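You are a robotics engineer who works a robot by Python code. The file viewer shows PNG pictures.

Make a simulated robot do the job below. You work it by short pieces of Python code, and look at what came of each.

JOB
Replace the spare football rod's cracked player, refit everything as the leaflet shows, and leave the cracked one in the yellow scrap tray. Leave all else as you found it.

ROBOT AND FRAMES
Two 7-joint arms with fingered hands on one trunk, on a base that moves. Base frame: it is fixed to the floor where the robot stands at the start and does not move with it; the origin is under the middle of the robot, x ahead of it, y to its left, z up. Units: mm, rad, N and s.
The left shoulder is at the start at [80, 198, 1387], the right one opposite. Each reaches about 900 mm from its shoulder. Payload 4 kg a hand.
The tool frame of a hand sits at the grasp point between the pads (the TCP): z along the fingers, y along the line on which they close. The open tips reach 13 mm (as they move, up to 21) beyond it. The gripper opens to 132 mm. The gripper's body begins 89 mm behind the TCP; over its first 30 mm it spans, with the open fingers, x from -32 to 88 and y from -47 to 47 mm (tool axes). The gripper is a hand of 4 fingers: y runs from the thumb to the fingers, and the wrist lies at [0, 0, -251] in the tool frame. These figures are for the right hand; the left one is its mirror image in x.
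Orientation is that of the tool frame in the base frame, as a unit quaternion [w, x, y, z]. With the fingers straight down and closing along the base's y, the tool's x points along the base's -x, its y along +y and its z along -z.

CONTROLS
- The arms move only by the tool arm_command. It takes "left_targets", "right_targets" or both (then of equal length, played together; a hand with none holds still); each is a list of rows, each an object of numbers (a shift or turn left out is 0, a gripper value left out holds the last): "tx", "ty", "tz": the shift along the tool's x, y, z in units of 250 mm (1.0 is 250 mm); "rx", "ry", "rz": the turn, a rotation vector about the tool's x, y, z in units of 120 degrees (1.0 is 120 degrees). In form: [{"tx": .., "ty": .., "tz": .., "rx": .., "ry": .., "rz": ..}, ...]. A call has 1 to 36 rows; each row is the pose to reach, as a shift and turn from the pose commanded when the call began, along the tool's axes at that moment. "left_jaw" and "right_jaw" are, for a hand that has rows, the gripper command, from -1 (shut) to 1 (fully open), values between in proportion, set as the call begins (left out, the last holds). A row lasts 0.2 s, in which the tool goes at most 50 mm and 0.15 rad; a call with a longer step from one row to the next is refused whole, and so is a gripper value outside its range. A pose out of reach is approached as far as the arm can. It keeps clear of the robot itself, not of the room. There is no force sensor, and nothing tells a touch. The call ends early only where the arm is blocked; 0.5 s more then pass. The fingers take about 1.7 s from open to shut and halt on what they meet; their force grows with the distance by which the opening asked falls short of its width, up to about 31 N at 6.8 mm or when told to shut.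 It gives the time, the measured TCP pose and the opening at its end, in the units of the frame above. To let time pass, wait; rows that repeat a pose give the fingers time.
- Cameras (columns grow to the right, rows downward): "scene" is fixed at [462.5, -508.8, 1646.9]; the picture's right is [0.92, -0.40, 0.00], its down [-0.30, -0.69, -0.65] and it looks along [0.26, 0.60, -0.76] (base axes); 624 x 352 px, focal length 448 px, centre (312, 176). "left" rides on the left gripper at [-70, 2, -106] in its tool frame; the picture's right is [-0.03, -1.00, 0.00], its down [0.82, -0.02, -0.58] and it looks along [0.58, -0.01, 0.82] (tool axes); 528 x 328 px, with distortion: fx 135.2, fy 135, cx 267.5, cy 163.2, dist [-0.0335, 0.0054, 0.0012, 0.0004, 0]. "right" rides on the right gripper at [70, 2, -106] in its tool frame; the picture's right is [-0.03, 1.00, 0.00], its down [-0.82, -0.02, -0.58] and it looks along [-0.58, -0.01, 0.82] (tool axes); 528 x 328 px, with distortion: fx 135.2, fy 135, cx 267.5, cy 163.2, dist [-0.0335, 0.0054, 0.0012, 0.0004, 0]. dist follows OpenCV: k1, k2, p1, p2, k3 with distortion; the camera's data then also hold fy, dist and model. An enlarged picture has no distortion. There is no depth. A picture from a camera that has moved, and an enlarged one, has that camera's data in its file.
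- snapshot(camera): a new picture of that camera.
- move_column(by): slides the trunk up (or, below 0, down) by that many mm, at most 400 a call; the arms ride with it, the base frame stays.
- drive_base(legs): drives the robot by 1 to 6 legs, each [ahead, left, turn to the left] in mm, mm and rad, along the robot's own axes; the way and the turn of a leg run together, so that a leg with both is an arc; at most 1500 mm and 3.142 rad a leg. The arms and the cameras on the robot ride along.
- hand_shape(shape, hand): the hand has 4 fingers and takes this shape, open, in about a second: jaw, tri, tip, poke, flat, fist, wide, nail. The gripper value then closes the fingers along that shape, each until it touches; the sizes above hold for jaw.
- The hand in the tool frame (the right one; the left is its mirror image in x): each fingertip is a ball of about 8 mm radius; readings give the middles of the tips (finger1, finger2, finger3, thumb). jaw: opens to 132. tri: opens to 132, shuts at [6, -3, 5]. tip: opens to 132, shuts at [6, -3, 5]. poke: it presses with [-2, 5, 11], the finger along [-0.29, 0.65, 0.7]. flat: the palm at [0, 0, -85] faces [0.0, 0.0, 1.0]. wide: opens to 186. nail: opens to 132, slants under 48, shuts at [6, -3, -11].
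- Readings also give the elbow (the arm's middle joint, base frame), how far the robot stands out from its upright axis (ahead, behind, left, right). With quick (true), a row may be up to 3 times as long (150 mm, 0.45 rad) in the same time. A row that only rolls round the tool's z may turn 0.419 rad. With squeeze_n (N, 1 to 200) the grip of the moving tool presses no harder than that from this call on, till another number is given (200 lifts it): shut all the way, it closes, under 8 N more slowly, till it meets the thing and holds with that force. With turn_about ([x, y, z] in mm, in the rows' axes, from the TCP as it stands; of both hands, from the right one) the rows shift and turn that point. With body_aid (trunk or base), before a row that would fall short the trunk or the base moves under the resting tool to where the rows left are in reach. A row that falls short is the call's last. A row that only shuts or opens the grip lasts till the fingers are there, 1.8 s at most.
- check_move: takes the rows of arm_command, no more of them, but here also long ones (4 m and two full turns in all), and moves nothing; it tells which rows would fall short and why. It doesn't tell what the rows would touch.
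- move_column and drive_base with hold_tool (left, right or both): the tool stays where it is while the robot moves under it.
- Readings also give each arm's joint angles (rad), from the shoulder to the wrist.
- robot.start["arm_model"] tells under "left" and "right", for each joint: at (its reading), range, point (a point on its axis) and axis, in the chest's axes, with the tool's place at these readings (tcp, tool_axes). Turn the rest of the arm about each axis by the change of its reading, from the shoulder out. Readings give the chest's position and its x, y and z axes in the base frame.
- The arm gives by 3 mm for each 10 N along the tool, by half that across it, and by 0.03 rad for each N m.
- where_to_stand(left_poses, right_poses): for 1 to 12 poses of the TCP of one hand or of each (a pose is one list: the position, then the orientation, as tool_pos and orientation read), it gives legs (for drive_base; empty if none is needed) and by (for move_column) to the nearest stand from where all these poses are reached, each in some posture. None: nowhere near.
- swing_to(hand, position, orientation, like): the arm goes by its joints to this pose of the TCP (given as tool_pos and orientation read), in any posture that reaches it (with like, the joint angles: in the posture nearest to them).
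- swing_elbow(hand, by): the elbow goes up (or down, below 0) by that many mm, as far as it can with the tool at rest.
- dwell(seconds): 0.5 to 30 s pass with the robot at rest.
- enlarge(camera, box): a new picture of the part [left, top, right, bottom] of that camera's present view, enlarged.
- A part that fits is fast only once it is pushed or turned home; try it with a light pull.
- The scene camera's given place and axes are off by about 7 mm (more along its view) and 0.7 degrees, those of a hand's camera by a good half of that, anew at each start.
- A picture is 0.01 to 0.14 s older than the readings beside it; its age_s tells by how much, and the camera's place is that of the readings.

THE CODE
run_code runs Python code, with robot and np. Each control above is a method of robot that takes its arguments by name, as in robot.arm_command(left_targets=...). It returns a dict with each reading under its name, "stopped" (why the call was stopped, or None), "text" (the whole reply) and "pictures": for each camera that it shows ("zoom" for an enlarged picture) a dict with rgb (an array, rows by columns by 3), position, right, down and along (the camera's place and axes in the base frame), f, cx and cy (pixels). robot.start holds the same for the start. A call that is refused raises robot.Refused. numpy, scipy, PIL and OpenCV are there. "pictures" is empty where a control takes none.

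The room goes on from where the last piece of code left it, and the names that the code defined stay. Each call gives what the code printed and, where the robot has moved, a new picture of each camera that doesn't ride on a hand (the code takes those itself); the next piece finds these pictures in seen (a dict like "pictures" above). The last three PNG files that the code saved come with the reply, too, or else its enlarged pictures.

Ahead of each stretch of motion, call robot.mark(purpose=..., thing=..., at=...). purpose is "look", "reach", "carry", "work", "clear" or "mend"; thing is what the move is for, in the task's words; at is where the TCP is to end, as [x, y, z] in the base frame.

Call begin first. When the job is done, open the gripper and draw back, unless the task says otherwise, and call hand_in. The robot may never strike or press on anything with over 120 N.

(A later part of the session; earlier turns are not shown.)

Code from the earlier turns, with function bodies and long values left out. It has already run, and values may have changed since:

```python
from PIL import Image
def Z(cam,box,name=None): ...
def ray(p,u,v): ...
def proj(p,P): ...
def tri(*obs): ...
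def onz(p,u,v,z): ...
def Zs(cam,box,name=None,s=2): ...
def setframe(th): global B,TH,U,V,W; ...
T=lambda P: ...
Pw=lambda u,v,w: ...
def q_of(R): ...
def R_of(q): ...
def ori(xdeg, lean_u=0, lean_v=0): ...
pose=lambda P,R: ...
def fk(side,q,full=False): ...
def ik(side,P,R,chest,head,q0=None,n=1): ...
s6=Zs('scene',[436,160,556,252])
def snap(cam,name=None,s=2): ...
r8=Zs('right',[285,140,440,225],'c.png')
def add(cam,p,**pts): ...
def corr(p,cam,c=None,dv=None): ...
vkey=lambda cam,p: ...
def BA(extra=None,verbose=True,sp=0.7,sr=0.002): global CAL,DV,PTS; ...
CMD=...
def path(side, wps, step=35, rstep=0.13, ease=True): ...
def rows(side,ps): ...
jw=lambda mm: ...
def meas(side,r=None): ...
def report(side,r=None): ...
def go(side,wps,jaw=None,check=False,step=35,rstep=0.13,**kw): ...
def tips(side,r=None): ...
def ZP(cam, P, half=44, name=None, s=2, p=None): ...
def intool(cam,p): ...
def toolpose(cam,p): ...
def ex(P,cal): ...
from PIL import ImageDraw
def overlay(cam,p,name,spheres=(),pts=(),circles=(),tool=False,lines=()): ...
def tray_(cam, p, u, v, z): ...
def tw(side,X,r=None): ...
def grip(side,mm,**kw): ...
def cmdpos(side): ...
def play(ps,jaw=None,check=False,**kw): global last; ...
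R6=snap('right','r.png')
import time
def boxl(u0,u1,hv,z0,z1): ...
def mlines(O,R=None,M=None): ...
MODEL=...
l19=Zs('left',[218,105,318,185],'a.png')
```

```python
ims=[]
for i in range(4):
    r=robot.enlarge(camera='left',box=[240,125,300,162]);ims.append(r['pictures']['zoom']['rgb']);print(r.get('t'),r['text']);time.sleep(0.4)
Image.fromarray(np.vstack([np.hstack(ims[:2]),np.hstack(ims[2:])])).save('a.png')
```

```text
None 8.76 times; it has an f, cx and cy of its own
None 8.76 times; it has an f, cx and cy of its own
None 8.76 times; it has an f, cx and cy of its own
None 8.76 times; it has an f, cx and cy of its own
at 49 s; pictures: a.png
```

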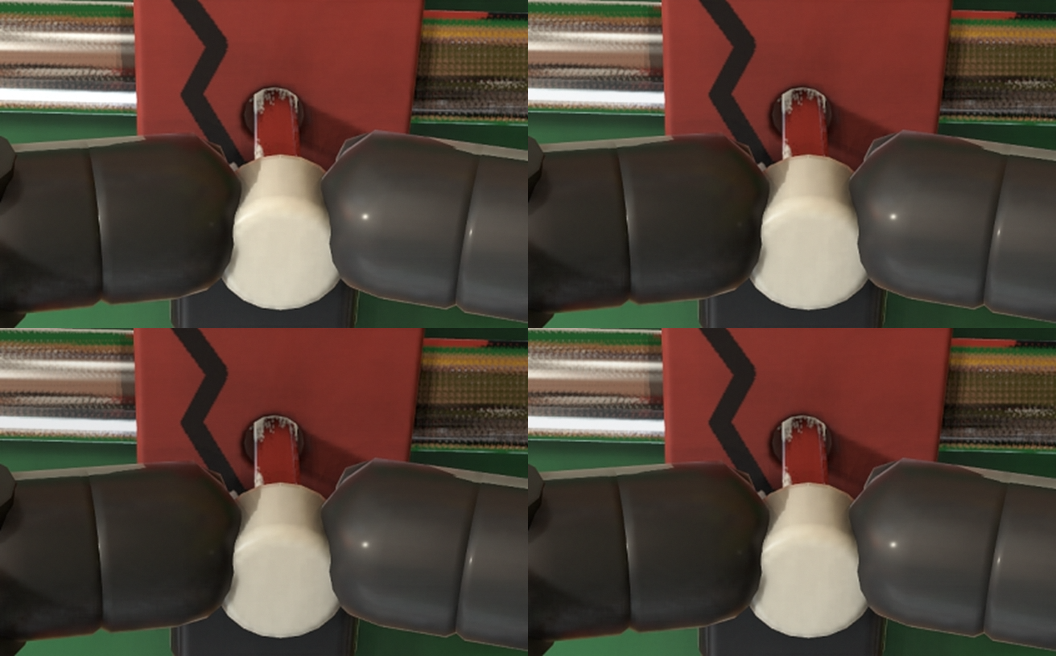

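```python
go('left',[(Pw(758.8,-271.2,889),None,3),(Pw(758.8,-271.2,899),None,5)])
l22=Zs('left',[218,95,318,175],'a.png')
r40=Zs('right',[370,130,490,205],'b.png')
```

```text
left cmd [ 758.8 -271.2  899. ] meas-cmd [-1.   0.8  0.1] fk-cmd [-2.  -0.5  1.1] rot [ 0.47  0.05 -0.35] w 2.3 stopped None
   tips [[-18.0, 10.5, -11.4], [18.3, 4.3, -12.1], [18.3, -4.9, -11.9], [-18.7, -10.8, -11.5]] q [-0.288, -0.792, 1.243, 1.482, 2.145, 2.505, -2.3] chestz 1330.3
['t: 50.3']
at 50 s; pictures: scene, a.png, b.png
```

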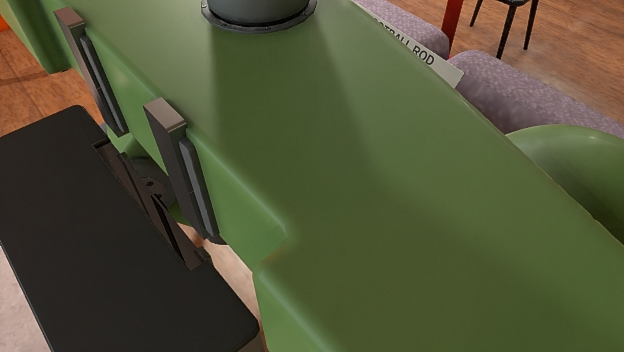

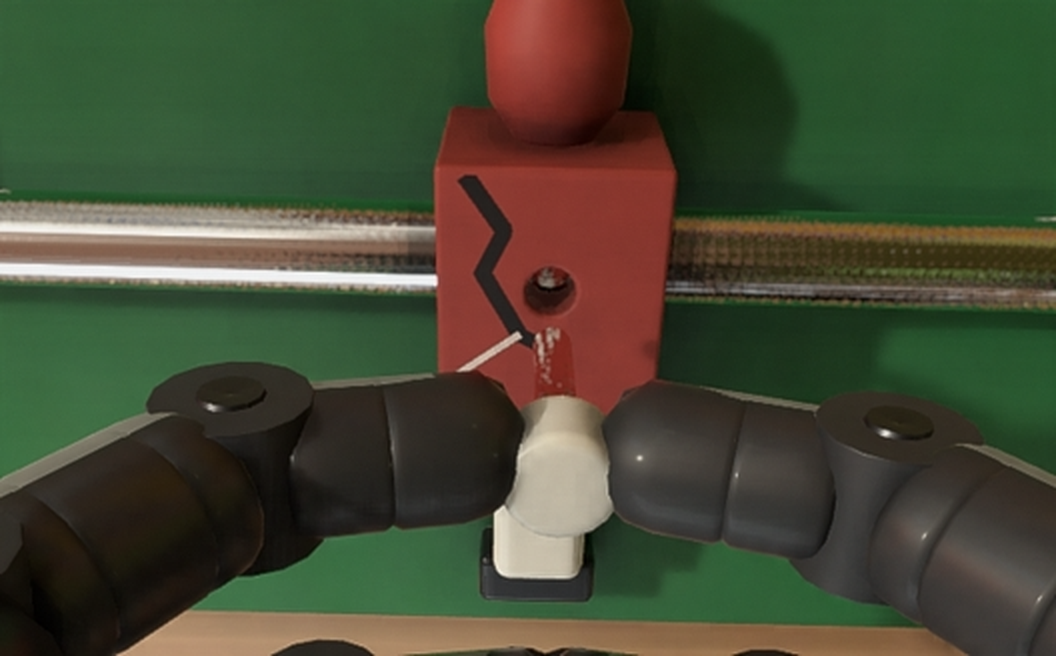

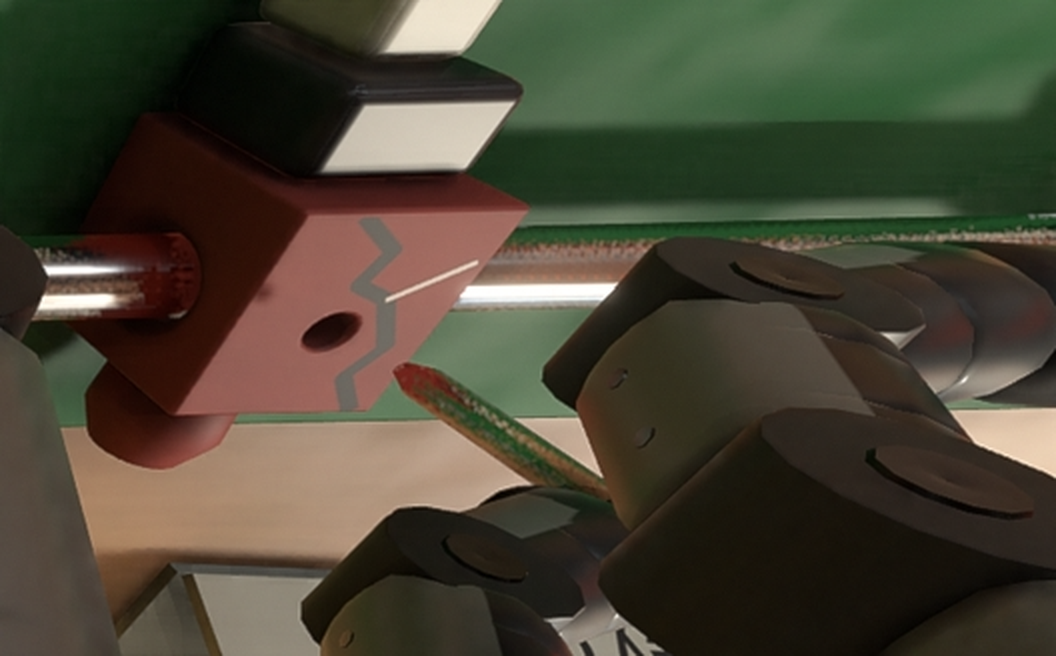

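```python
PINUP=[CMD['left'][0].copy(),CMD['left'][1].copy()]
pr=path('right',[(Pw(740.5,-290,886),None,22),(Pw(740.5,-270.3,880),None,20)])
prd=path('right',[(Pw(740.5,-290,886),None,22),(Pw(740.5,-270.3,880),None,20),(Pw(740.5,-270.3,850),None,20)])
for P in (Pw(795,-140,901),Pw(795,-125,901),Pw(800,-110,903)):
    print(T(P));play({'right':prd,'left':path('left',[(P,None,25)])},check=True)
```

```text
[ 795. -140.  901.]
every row is in reach
left fingertips at the last pose, as now bent (base frame): [[816.0, 108.0, 913.0], [783.0, 92.0, 914.0], [786.0, 82.0, 914.0], [822.0, 87.0, 913.0]]
right fingertips at the last pose, as now bent (base frame): [[760.0, -26.0, 845.0], [795.0, -16.0, 845.0], [811.0, -70.0, 845.0], [776.0, -80.0, 845.0]]
[ 795. -125.  901.]
every row is in reach
left fingertips at the last pose, as now bent (base frame): [[812.0, 122.0, 913.0], [779.0, 106.0, 914.0], [782.0, 97.0, 914.0], [818.0, 101.0, 913.0]]
right fingertips at the last pose, as now bent (base frame): [[760.0, -26.0, 845.0], [795.0, -16.0, 845.0], [811.0, -70.0, 845.0], [776.0, -80.0, 845.0]]
[ 800. -110.  903.]
every row is in reach
left fingertips at the last pose, as now bent (base frame): [[812.0, 138.0, 915.0], [779.0, 122.0, 916.0], [782.0, 112.0, 916.0], [818.0, 117.0, 915.0]]
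right fingertips at the last pose, as now bent (base frame): [[760.0, -26.0, 845.0], [795.0, -16.0, 845.0], [811.0, -70.0, 845.0], [776.0, -80.0, 845.0]]
at 50 s; pictures: scene
```

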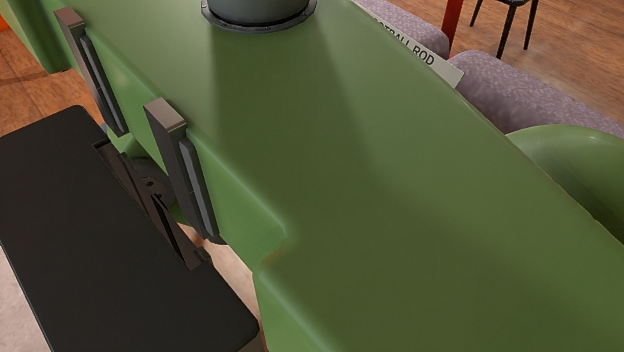

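```python
Lp=snap('left');qL=corr(intool('left',Lp),'left');im=Image.fromarray(Lp['rgb']).resize((1056,656),Image.LANCZOS);d=ImageDraw.Draw(im)
for i,P in enumerate((Pw(795,-140,901),Pw(785,-140,899),Pw(778,-145,897),Pw(785,-125,899))):
    print(i,T(P));play({'right':prd,'left':path('left',[(P,None,25)])},check=True)
    X=[2*proj(qL,CMD['left'][1].T@(PTS[n]-P)) for n in('A','Bc','D','C','A')];d.line([tuple(x) for x in X],fill=['white','yellow','cyan','magenta'][i])
im.save('a.png')
```

```text
0 [ 795. -140.  901.]
every row is in reach
left fingertips at the last pose, as now bent (base frame): [[816.0, 108.0, 913.0], [783.0, 92.0, 914.0], [786.0, 82.0, 914.0], [822.0, 87.0, 913.0]]
right fingertips at the last pose, as now bent (base frame): [[760.0, -26.0, 845.0], [795.0, -16.0, 845.0], [811.0, -70.0, 845.0], [776.0, -80.0, 845.0]]
1 [ 785. -140.  899.]
every row is in reach
left fingertips at the last pose, as now bent (base frame): [[806.0, 105.0, 911.0], [773.0, 89.0, 912.0], [776.0, 79.0, 912.0], [812.0, 84.0, 911.0]]
right fingertips at the last pose, as now bent (base frame): [[760.0, -26.0, 845.0], [795.0, -16.0, 845.0], [811.0, -70.0, 845.0], [776.0, -80.0, 845.0]]
2 [ 778. -145.  897.]
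left hand would fall short: row 6 (row 6: the arm would meet the robot's body; short by 10.0 mm and 0.0 rad; another posture of the arm reaches the last pose; with body_aid the robot looks for a place from which the rows are in reach)
left fingertips at the last pose, as now bent (base frame): [[801.0, 98.0, 909.0], [768.0, 82.0, 910.0], [771.0, 73.0, 910.0], [807.0, 77.0, 909.0]]
right fingertips at the last pose, as now bent (base frame): [[760.0, -26.0, 845.0], [795.0, -16.0, 845.0], [811.0, -70.0, 845.0], [776.0, -80.0, 845.0]]
3 [ 785. -125.  899.]
every row is in reach
left fingertips at the last pose, as now bent (base frame): [[802.0, 119.0, 911.0], [769.0, 103.0, 912.0], [772.0, 94.0, 912.0], [808.0, 98.0, 911.0]]
right fingertips at the last pose, as now bent (base frame): [[760.0, -26.0, 845.0], [795.0, -16.0, 845.0], [811.0, -70.0, 845.0], [776.0, -80.0, 845.0]]
at 50 s; pictures: scene, a.png
```

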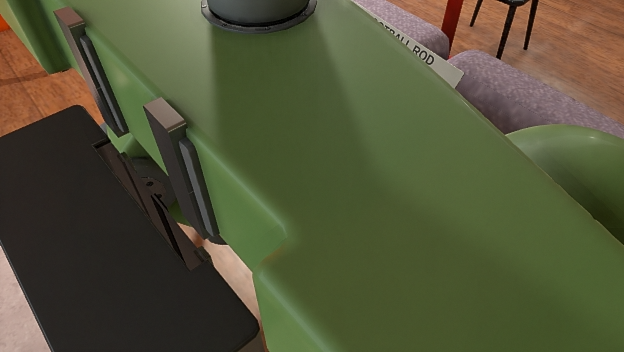

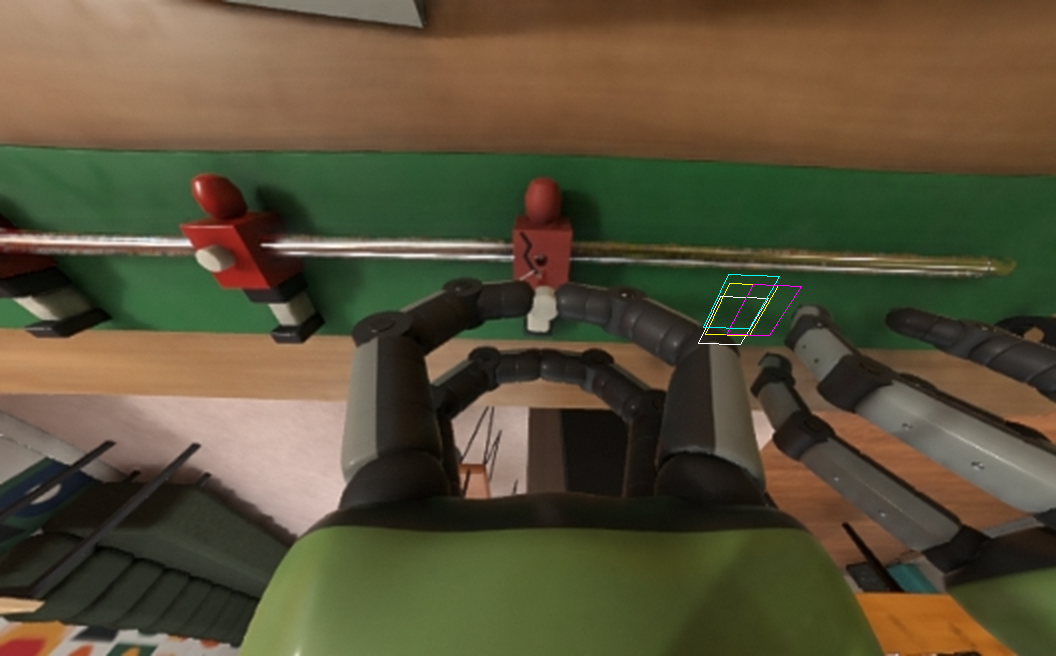

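```python
robot.mark(purpose='reach',thing='cracked player (left hand holds the pin aside)',at=[float(x) for x in Pw(740.5,-270.3,850)])
play({'right':pr,'left':path('left',[(Pw(792,-140,900),None,25)])},{'right':jw(46)})
r41=Zs('right',[198,105,338,205],'a.png')
overlay('right',r41,'a.png',lines=mlines(Pw(775.6,-270.4,848.8),M=MODEL[:36]))
l23=Zs('left',[325,115,413,170],'b.png');l24=Zs('left',[240,125,300,162],'c.png')
```

```text
right cmd [ 740.5 -270.3  880. ] meas-cmd [ 0.5 -0.3  1.7] fk-cmd [-0.6  0.6  1.6] rot [0.   0.   0.12] w 45.8 stopped None
   tips [[18.2, 30.7, 5.0], [-17.9, 31.8, 4.2], [-18.5, -31.1, 5.5], [17.6, -30.6, 5.0]] q [-0.892, -0.098, 0.731, 1.337, 2.086, 2.588, 1.428] chestz 1328.9
left cmd [ 792. -140.  900.] meas-cmd [ 0.2 -1.   1.5] fk-cmd [-0.9  0.2  2.8] rot [ 0.36  0.06 -0.35] w 2.3 stopped None
   tips [[-18.0, 10.5, -11.4], [18.3, 4.3, -12.1], [18.3, -4.9, -11.9], [-18.7, -10.8, -11.5]] q [0.155, -0.684, 1.26, 1.365, 2.135, 2.517, -2.752] chestz 1328.9
['t: 53.8']
at 54 s; pictures: scene, a.png, b.png, c.png
```

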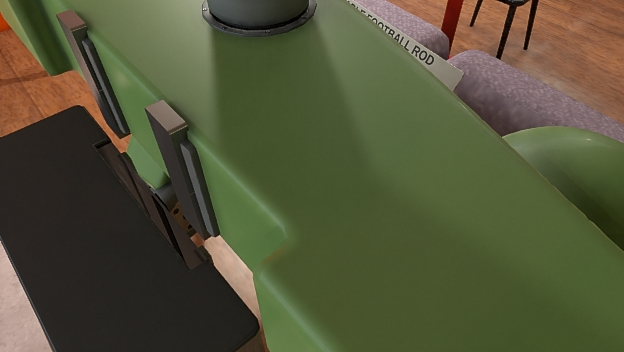

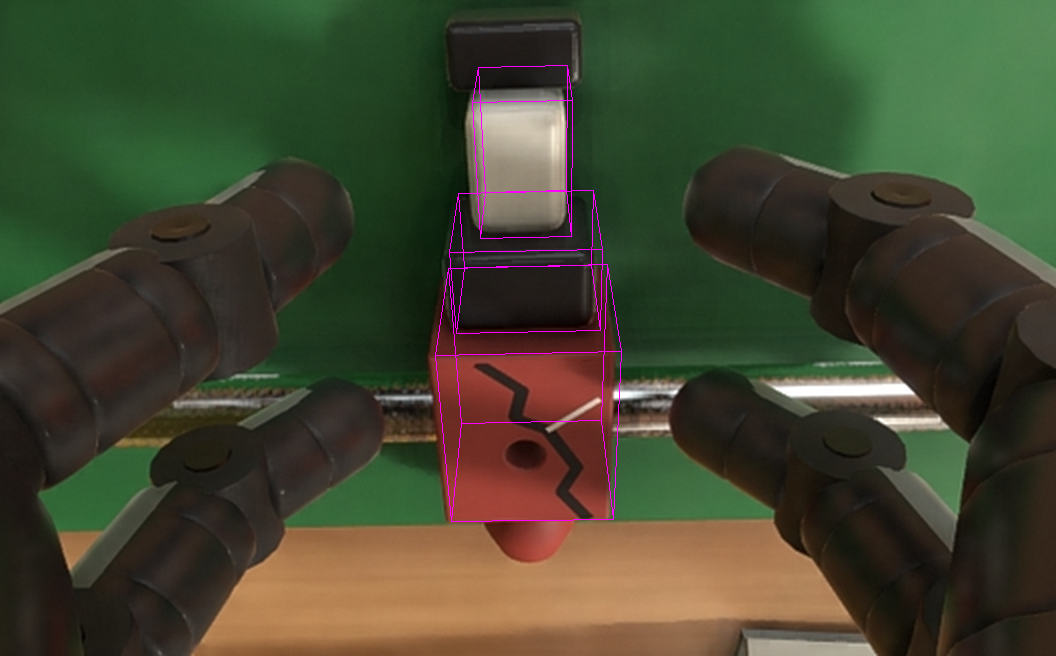

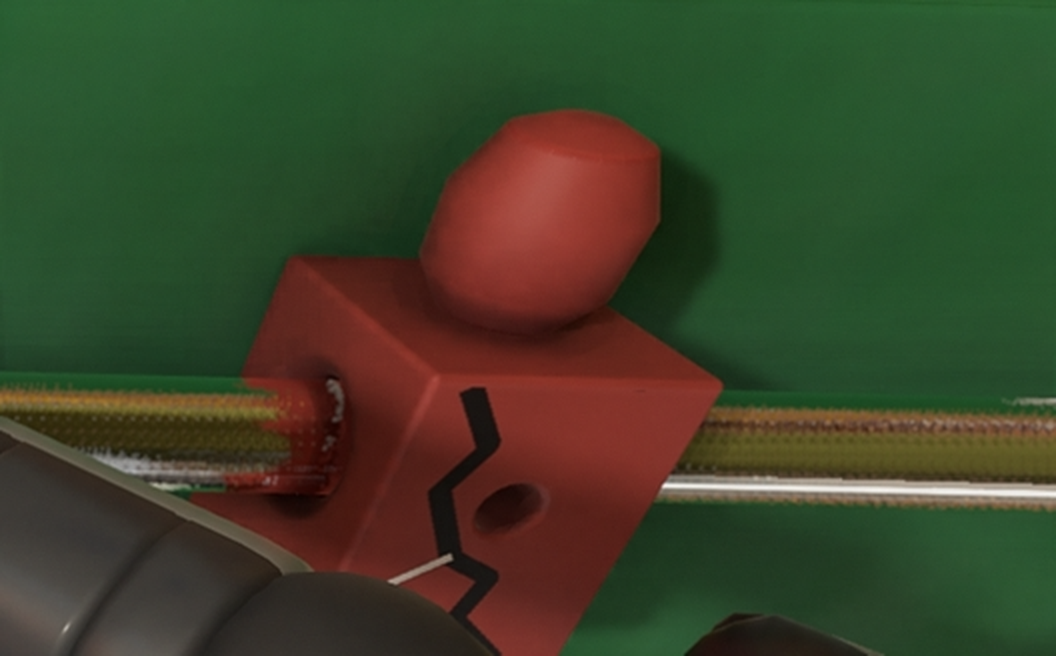

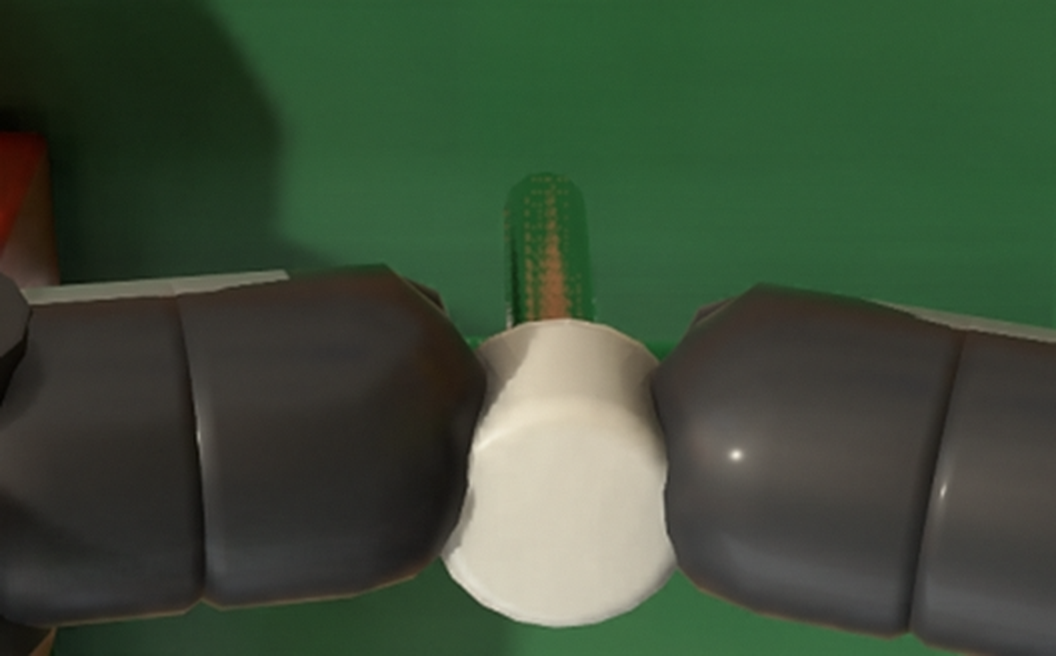

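```python
for z in (15.5,16.5,17.5): print(z,[tray_('right',r41,*uv,z) for uv in((430,358),(616,354),(447,520),(608,517),(525,455))])
print(T(toolpose('right',r41)[0]))
print('legs',[tray_('right',r41,*uv,28.5) for uv in((466,120),(566,120),(520,100),(520,232))])
r42=Zs('right',[224,148,312,203],'a.png')
```

```text
15.5 [array([-12.3, -16.3,  15.5]), array([-12.3,  14.9,  15.5]), array([-49.7, -16.3,  15.5]), array([-49.7,  14.6,  15.5]), array([-33.9,  -0.9,  15.5])]
16.5 [array([-13. , -16.4,  16.5]), array([-13. ,  15. ,  16.5]), array([-50.7, -16.5,  16.5]), array([-50.7,  14.7,  16.5]), array([-34.7,  -0.9,  16.5])]
17.5 [array([-13.7, -16.6,  17.5]), array([-13.6,  15.2,  17.5]), array([-51.7, -16.6,  17.5]), array([-51.6,  14.8,  17.5]), array([-35.5,  -0.9,  17.5])]
[ 740.9 -270.7  881. ]
legs [array([23.5, -8.6, 28.5]), array([23.1,  7. , 28.5]), array([26.4, -0.1, 28.5]), array([ 4.2, -0.7, 28.5])]
at 54 s; pictures: a.png
```

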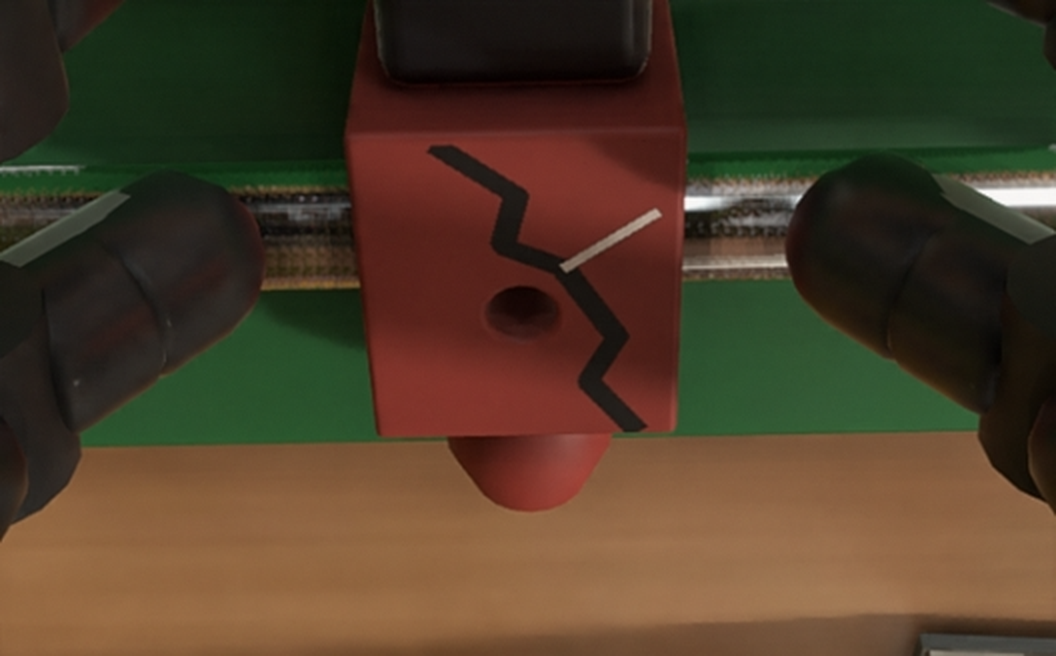

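```python
go('right',[(Pw(740,-271.1,860),None,20),(Pw(740,-271.1,849.3),None,11)])
r43=Zs('right',[198,115,338,215],'a.png')
print(T(toolpose('right',r43)[0]))
l25=Zs('left',[325,115,413,170],'b.png')
```

```text
right cmd [ 740.  -271.1  849.3] meas-cmd [-0.4 -0.5  1.2] fk-cmd [-1.   0.4  2.4] rot [0.   0.   0.12] w 45.8 stopped None
   tips [[18.2, 30.7, 5.0], [-17.9, 31.8, 4.2], [-18.5, -31.1, 5.5], [17.6, -30.6, 5.0]] q [-0.892, -0.068, 0.609, 1.368, 2.189, 2.457, 1.529] chestz 1328.9
['t: 54.9']
[ 740.9 -271.4  850.6]
at 55 s; pictures: scene, a.png, b.png
```

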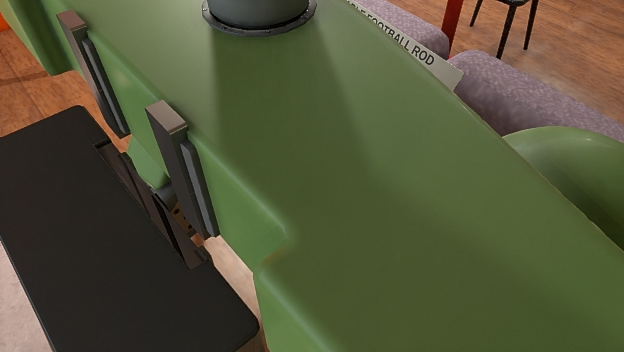

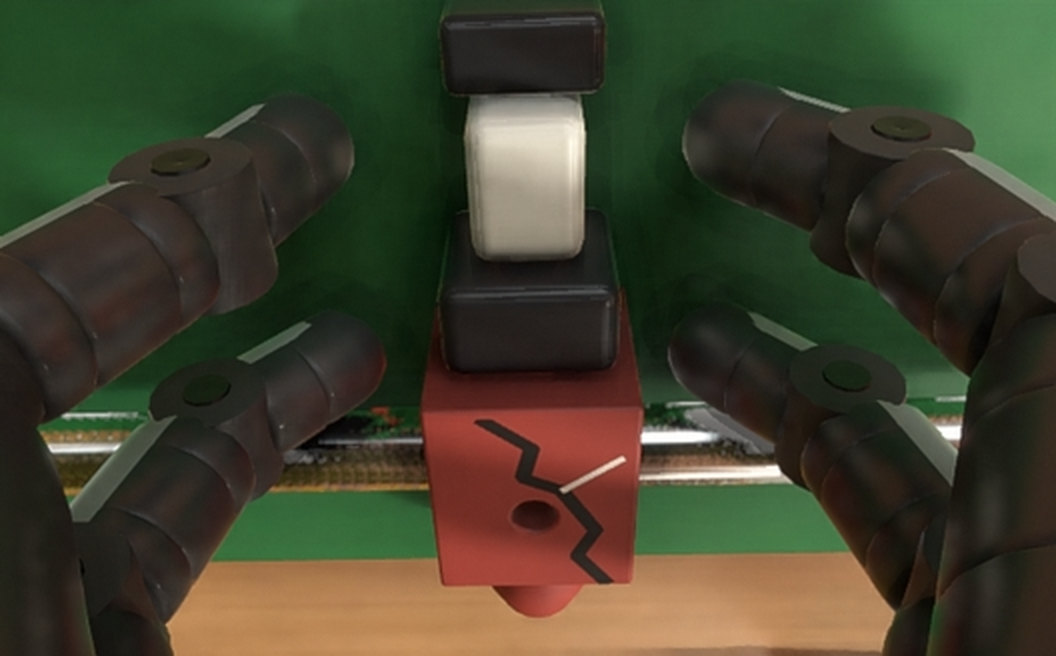

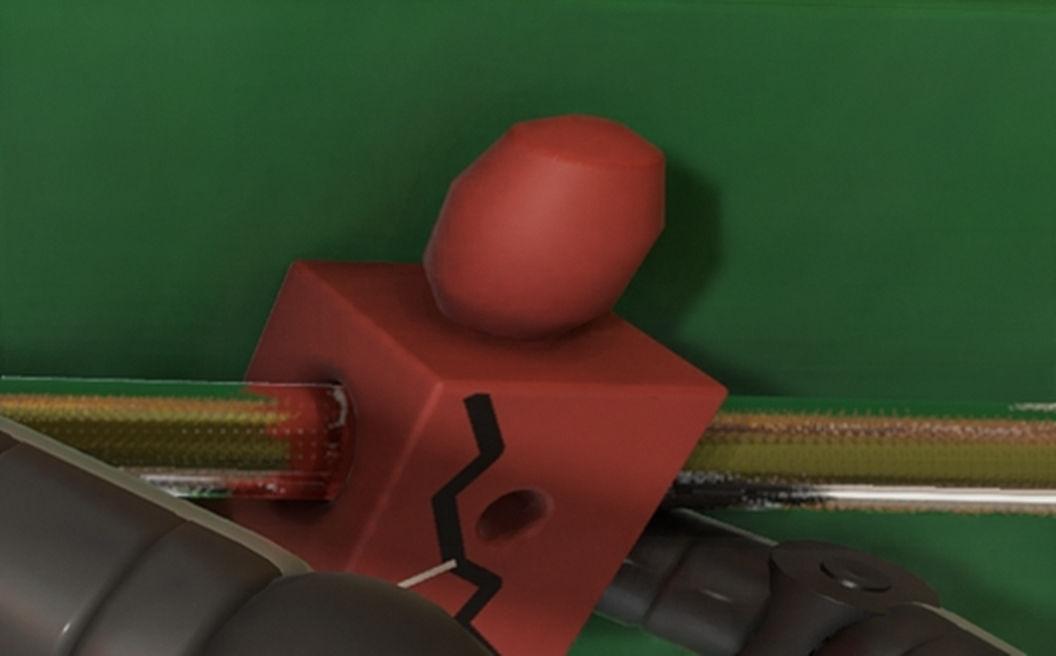

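```python
l26=Zs('left',[190,110,278,165],'c.png');r44=Zs('right',[224,160,312,215])
r45=Zs('right',[370,140,458,215])
print([tray_('right',r43,*uv,-14) for uv in((422,411),(642,407),(442,586),(633,583),(535,515))])
robot.mark(purpose='work',thing='cracked player: grip and slide it off the rod',at=[float(x) for x in Pw(740,-600,849.3)])
grip('right',6,squeeze_n=20)
r46=Zs('right',[198,115,338,215],'a.png');l27=Zs('left',[325,115,413,170],'b.png')
```

```text
[array([-13. , -14.7, -14. ]), array([-13. ,  16.2, -14. ]), array([-51.4, -15. , -14. ]), array([-51.4,  16.6, -14. ]), array([-34.7,   0.8, -14. ])]
right cmd [ 740.  -271.1  849.3] meas-cmd [-0.4 -0.5  0.9] fk-cmd [-1.4  0.1  1.5] rot [0.   0.   0.12] w 15.5 stopped None
   tips [[17.0, 13.6, 5.2], [-17.5, 21.3, 4.9], [-17.8, -20.2, 4.7], [17.5, -12.7, 5.0]] q [-0.892, -0.068, 0.607, 1.368, 2.19, 2.456, 1.531] chestz 1328.9
['t: 56.4']
at 56 s; pictures: scene, c.png, a.png, b.png
```

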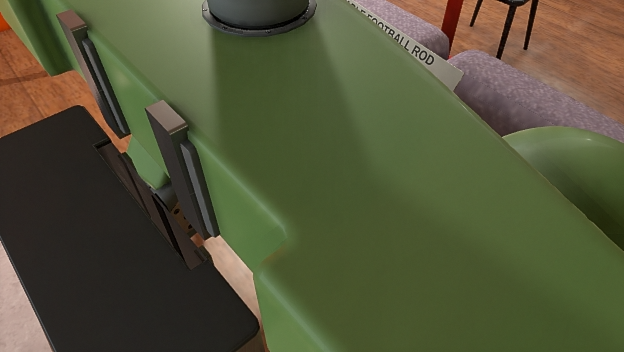

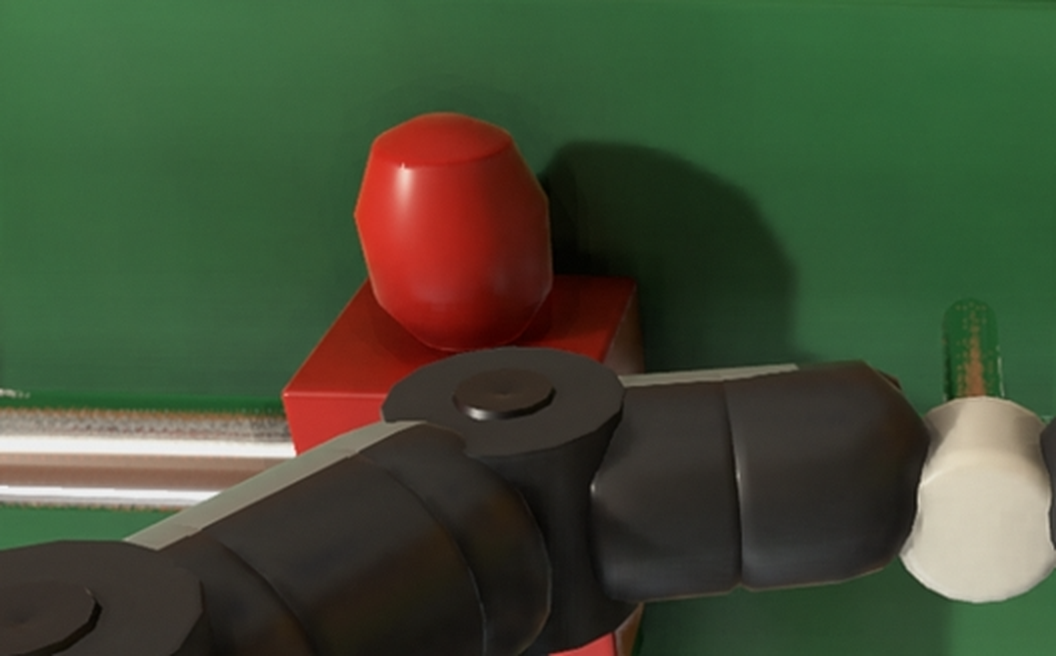

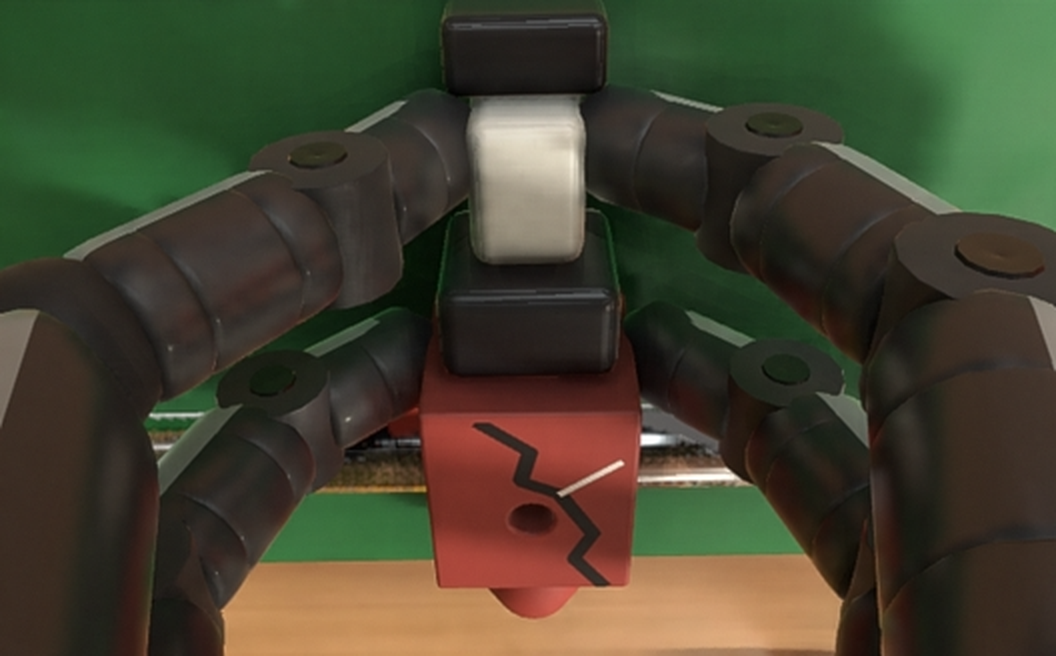

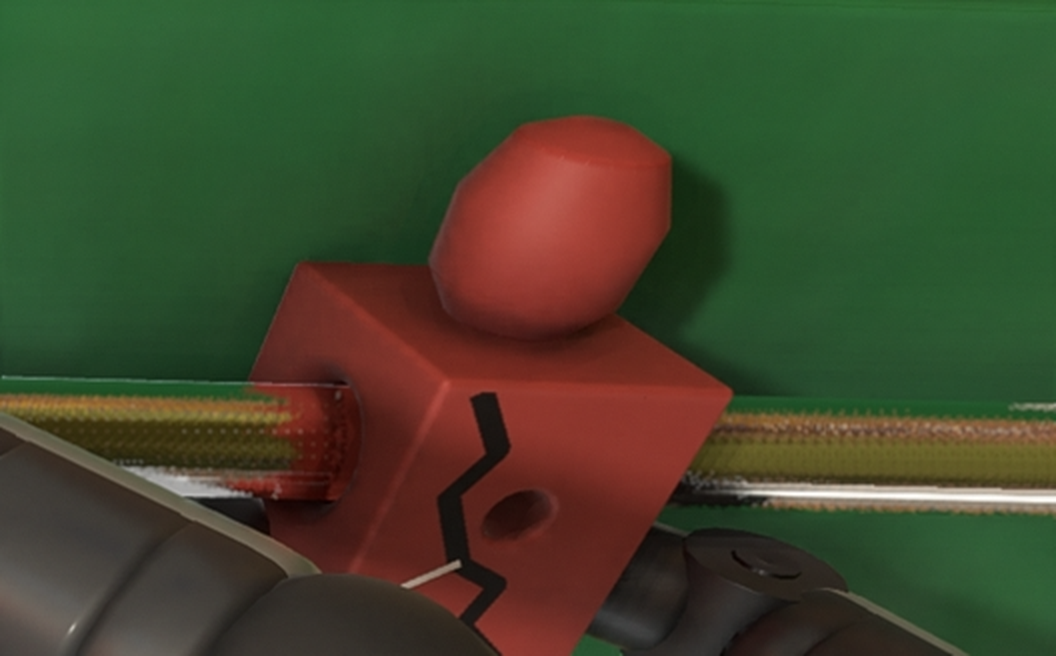

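```python
PLON=[CMD['right'][0].copy(),CMD['right'][1].copy()]
go('right',[(Pw(740,-280,849.4),None,4.5),(Pw(740,-345,849.5),None,16.5)])
r47=Zs('right',[198,115,338,215],'a.png');l28=Zs('left',[325,115,413,170],'b.png');l29=Zs('left',[190,110,278,165])
R8=snap('right','r.png')
```

```text
right cmd [ 740.  -345.   849.5] meas-cmd [-0.1  0.   1.4] fk-cmd [-1.4  0.5  2. ] rot [0.   0.   0.12] w 15.5 stopped None
   tips [[17.0, 13.6, 5.2], [-17.5, 21.3, 4.9], [-17.8, -20.2, 4.7], [17.5, -12.7, 5.0]] q [-0.763, -0.288, 0.698, 1.524, 2.15, 2.51, 1.361] chestz 1328.9
['t: 58.2']
at 58 s; pictures: scene, a.png, b.png, r.png
```

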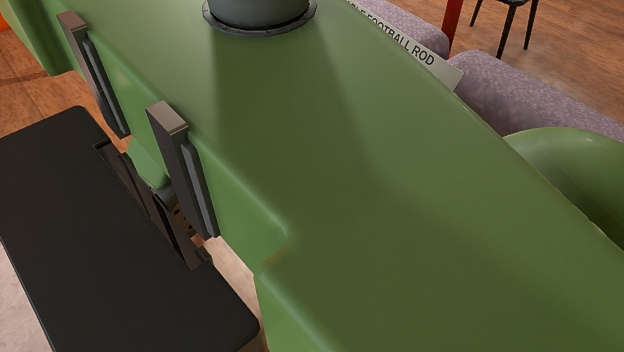

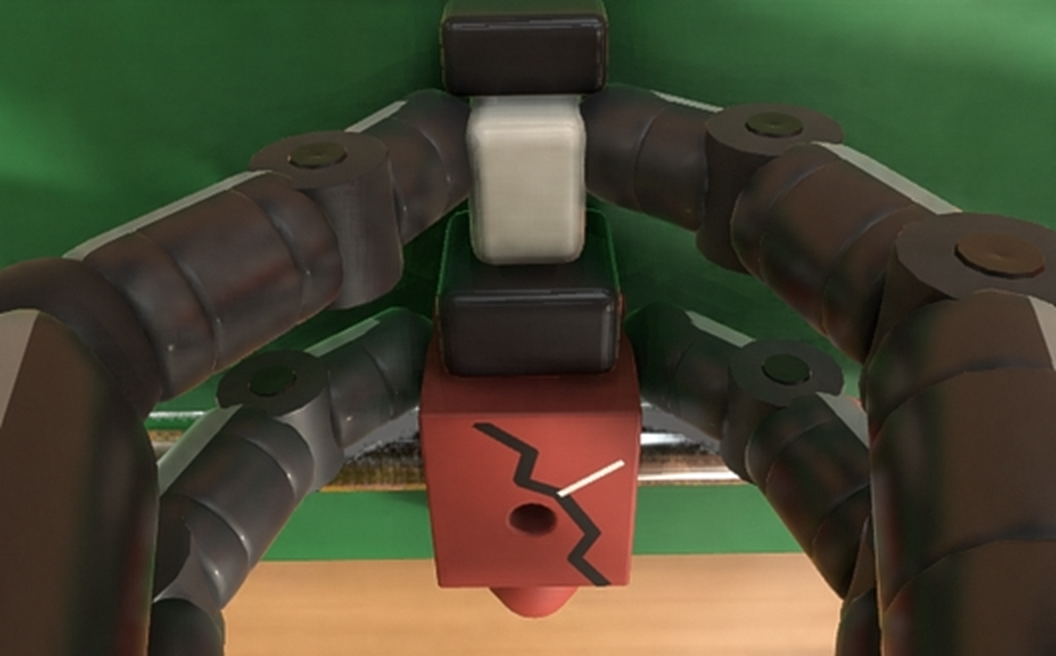

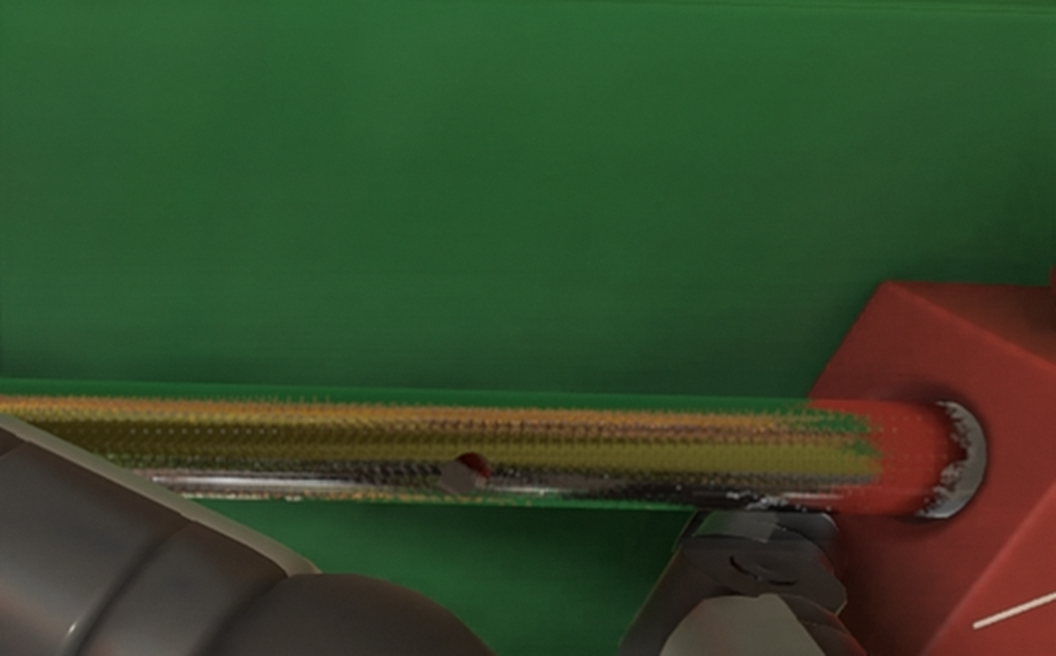

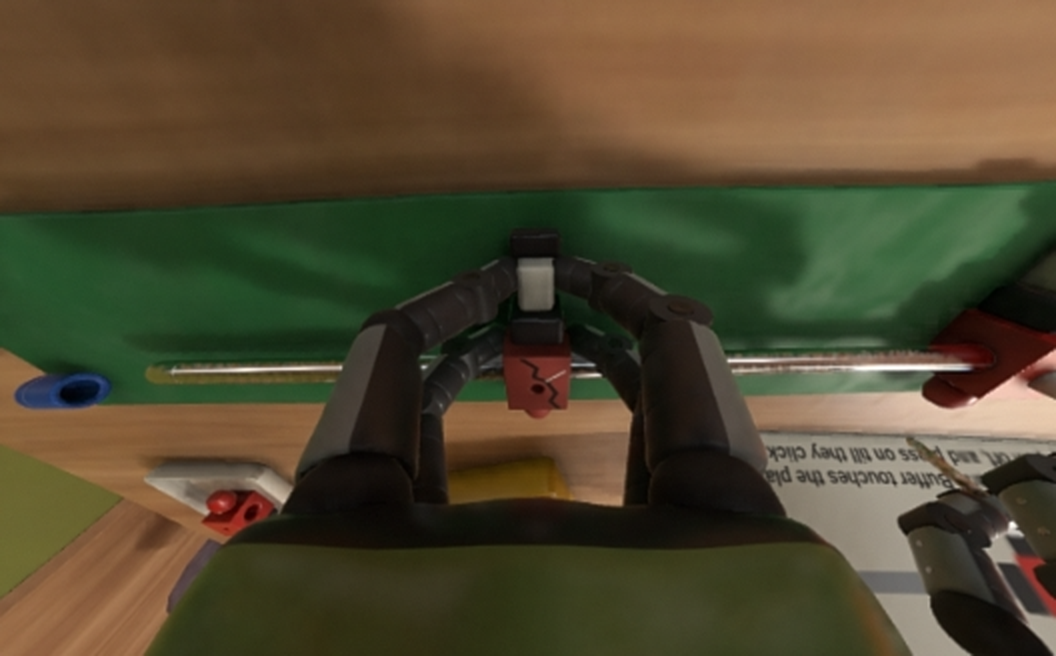

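```python
go('right',[(Pw(739.8,-555,849.8),None,26.5),(Pw(739.7,-596,849.8),None,14)])
r48=Zs('right',[198,115,338,215],'a.png');r49=Zs('right',[255,160,343,215],'b.png')
l30=ZP('left',Pw(770,-580,850),44,'c.png')
print(T(toolpose('right',r48)[0]))
```

```text
right cmd [ 739.7 -596.   849.8] meas-cmd [-0.6 -1.7  1.1] fk-cmd [ 0.4 -0.8  2.3] rot [0.   0.   0.12] w 15.6 stopped None
   tips [[17.0, 13.6, 5.2], [-17.5, 21.3, 4.9], [-17.8, -20.2, 4.7], [17.5, -12.7, 5.0]] q [0.037, -0.707, 0.833, 1.761, 2.222, 2.414, 0.634] chestz 1332.5
['t: 61.7']
[ 741.7 -598.4  852.9]
at 62 s; pictures: scene, a.png, b.png, c.png
```

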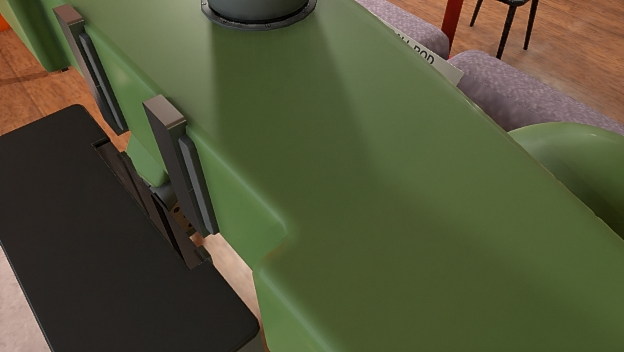

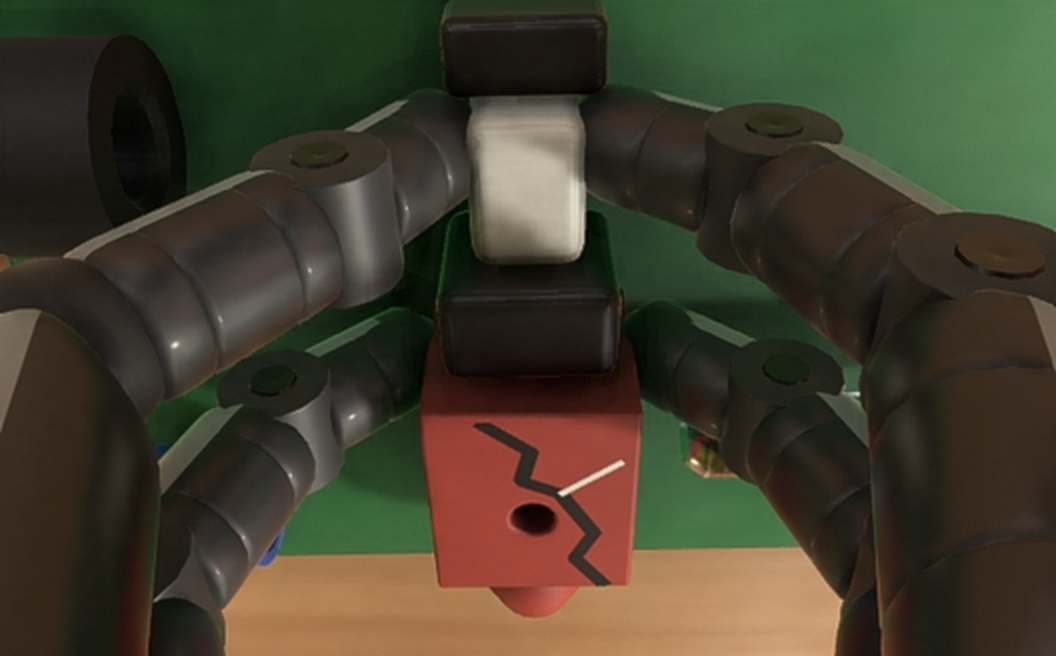

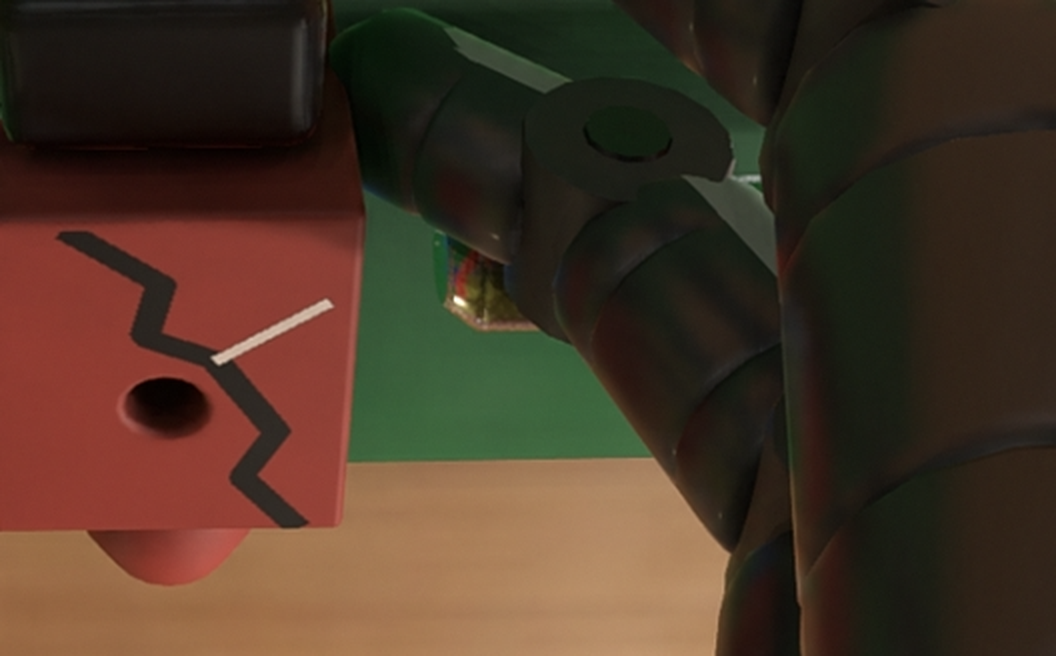

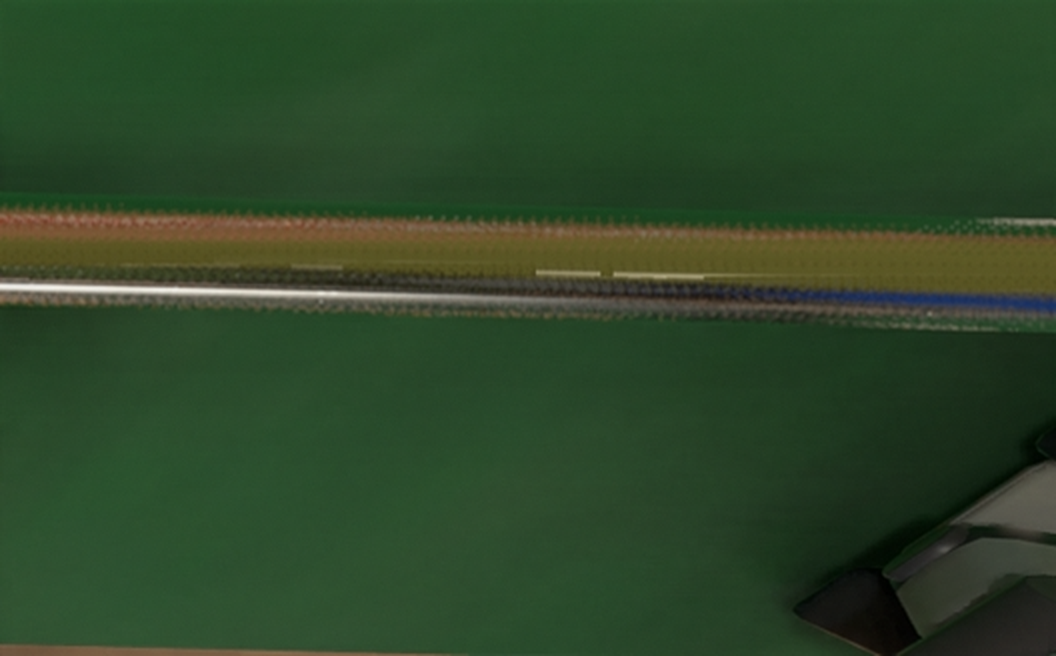

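```python
PLOFF=[CMD['right'][0].copy(),CMD['right'][1].copy()]
cs6=corr(s6,'scene');cr8=corr(r8,'right');cR6=corr(R6,'right')
for n,o in dict(FR=[(cs6,826,590),(cr8,88,337)],BR=[(cs6,953,303),(cr8,123,488)],BL=[(cs6,420,73),(cR6,1016/2,256/2)]).items():
    P,e=tri(*o);print(n,T(P),e)
for z in (853,):
    print([T(onz(cs6,*uv,z)) for uv in((420,73),(953,303),(826,590),(265,325))])
print('bottom',[T(onz(cs6,*uv,818)) for uv in((240,398),(785,658))], 'floor',[T(onz(cs6,*uv,821)) for uv in((410,140),(912,362))])
for n in('hole','nA','nB','nC','nD','tF'): print(n,T(PTS[n]))
```

```text
FR [ 962.4 -492.   856.8] [0.0, 0.0]
BR [1088.2 -455.7  845. ] [1.0, 1.0]
BL [1035.  -302.7  853.7] [0.3, 0.3]
[array([1035.4, -302.7,  853. ]), array([1081. , -458.1,  853. ]), array([ 965.6, -491.4,  853. ]), array([ 920.6, -335.4,  853. ])]
bottom [array([ 920.8, -335.8,  818. ]), array([ 966.7, -491.6,  818. ])] floor [array([1039.6, -305.9,  821. ]), array([1083.4, -456.4,  821. ])]
hole [ 997.6 -681.2  857. ]
nA [ 978.1 -663.4  858.7]
nB [1019.4 -665.7  856.4]
nC [ 980.5 -696.1  856.8]
nD [1019.6 -696.7  856.4]
tF [ 588.4 -865.9  816.7]
at 62 s; pictures: none, as the robot has not moved
```

```python
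w1=[(Pw(739.7,-598,866),None,16),(Pw(745,-597,892),None,27),(Pw(870,-520,905),ori(235),40),(Pw(1000,-418,893),ori(286),40),(Pw(1005.8,-414.8,872),None,22)]
go('right',w1,check=True,rstep=0.14)
w2=w1+[(Pw(1005.8,-414.8,839),None,40),(Pw(1005.8,-414.8,890),None,50),(Pw(1033,-682,885),ori(359),45),(Pw(1033,-682,838),None,50)]
print(len(path('right',w2,rstep=0.14)));go('right',w2,check=True,rstep=0.14)
```

```text
every row is in reach
right fingertips at the last pose, as now bent (base frame): [[1079.0, -134.0, 867.0], [1054.0, -107.0, 867.0], [1088.0, -85.0, 867.0], [1101.0, -120.0, 867.0]]
33
every row is in reach
right fingertips at the last pose, as now bent (base frame): [[1205.0, -368.0, 833.0], [1172.0, -384.0, 833.0], [1161.0, -345.0, 833.0], [1198.0, -343.0, 833.0]]
at 62 s; pictures: scene
```

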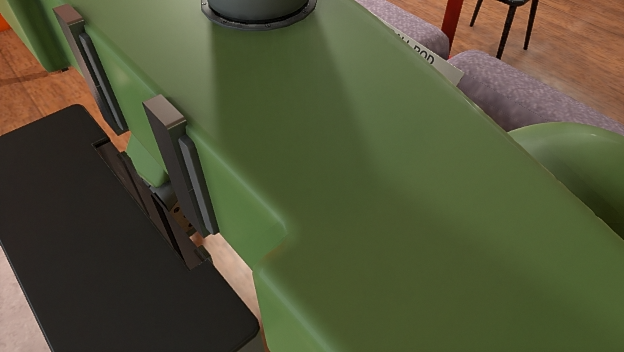

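```python
robot.mark(purpose='carry',thing='cracked player to the yellow scrap tray',at=[float(x) for x in Pw(1005.8,-414.8,839)])
go('right',w1,rstep=0.14)
R9=snap('right','r.png');L9=snap('left','l.png')
r50=Zs('right',[140,60,400,222],'a.png')
rim=[Pw(*x) for x in((1035.4,-302.7,853),(1081,-458.1,853),(965.6,-491.4,853),(920.6,-335.4,853),(1035.4,-302.7,853))]
overlay('right',r50,'a.png',lines=[rim,[x-32*W for x in rim]])
```

```text
right cmd [1005.8 -414.8  872. ] meas-cmd [-1.5  0.1  0.9] fk-cmd [-1.5  0.2  0.7] rot [-0.08  0.24  0.06] w 15.4 stopped None
   tips [[17.0, 13.6, 5.2], [-17.5, 21.3, 4.9], [-17.8, -20.2, 4.7], [17.5, -12.7, 5.0]] q [-0.312, 0.438, 0.63, 0.6, 2.45, 2.056, -0.639] chestz 1332.5
['t: 66.8']
at 67 s; pictures: scene, r.png, l.png, a.png
```

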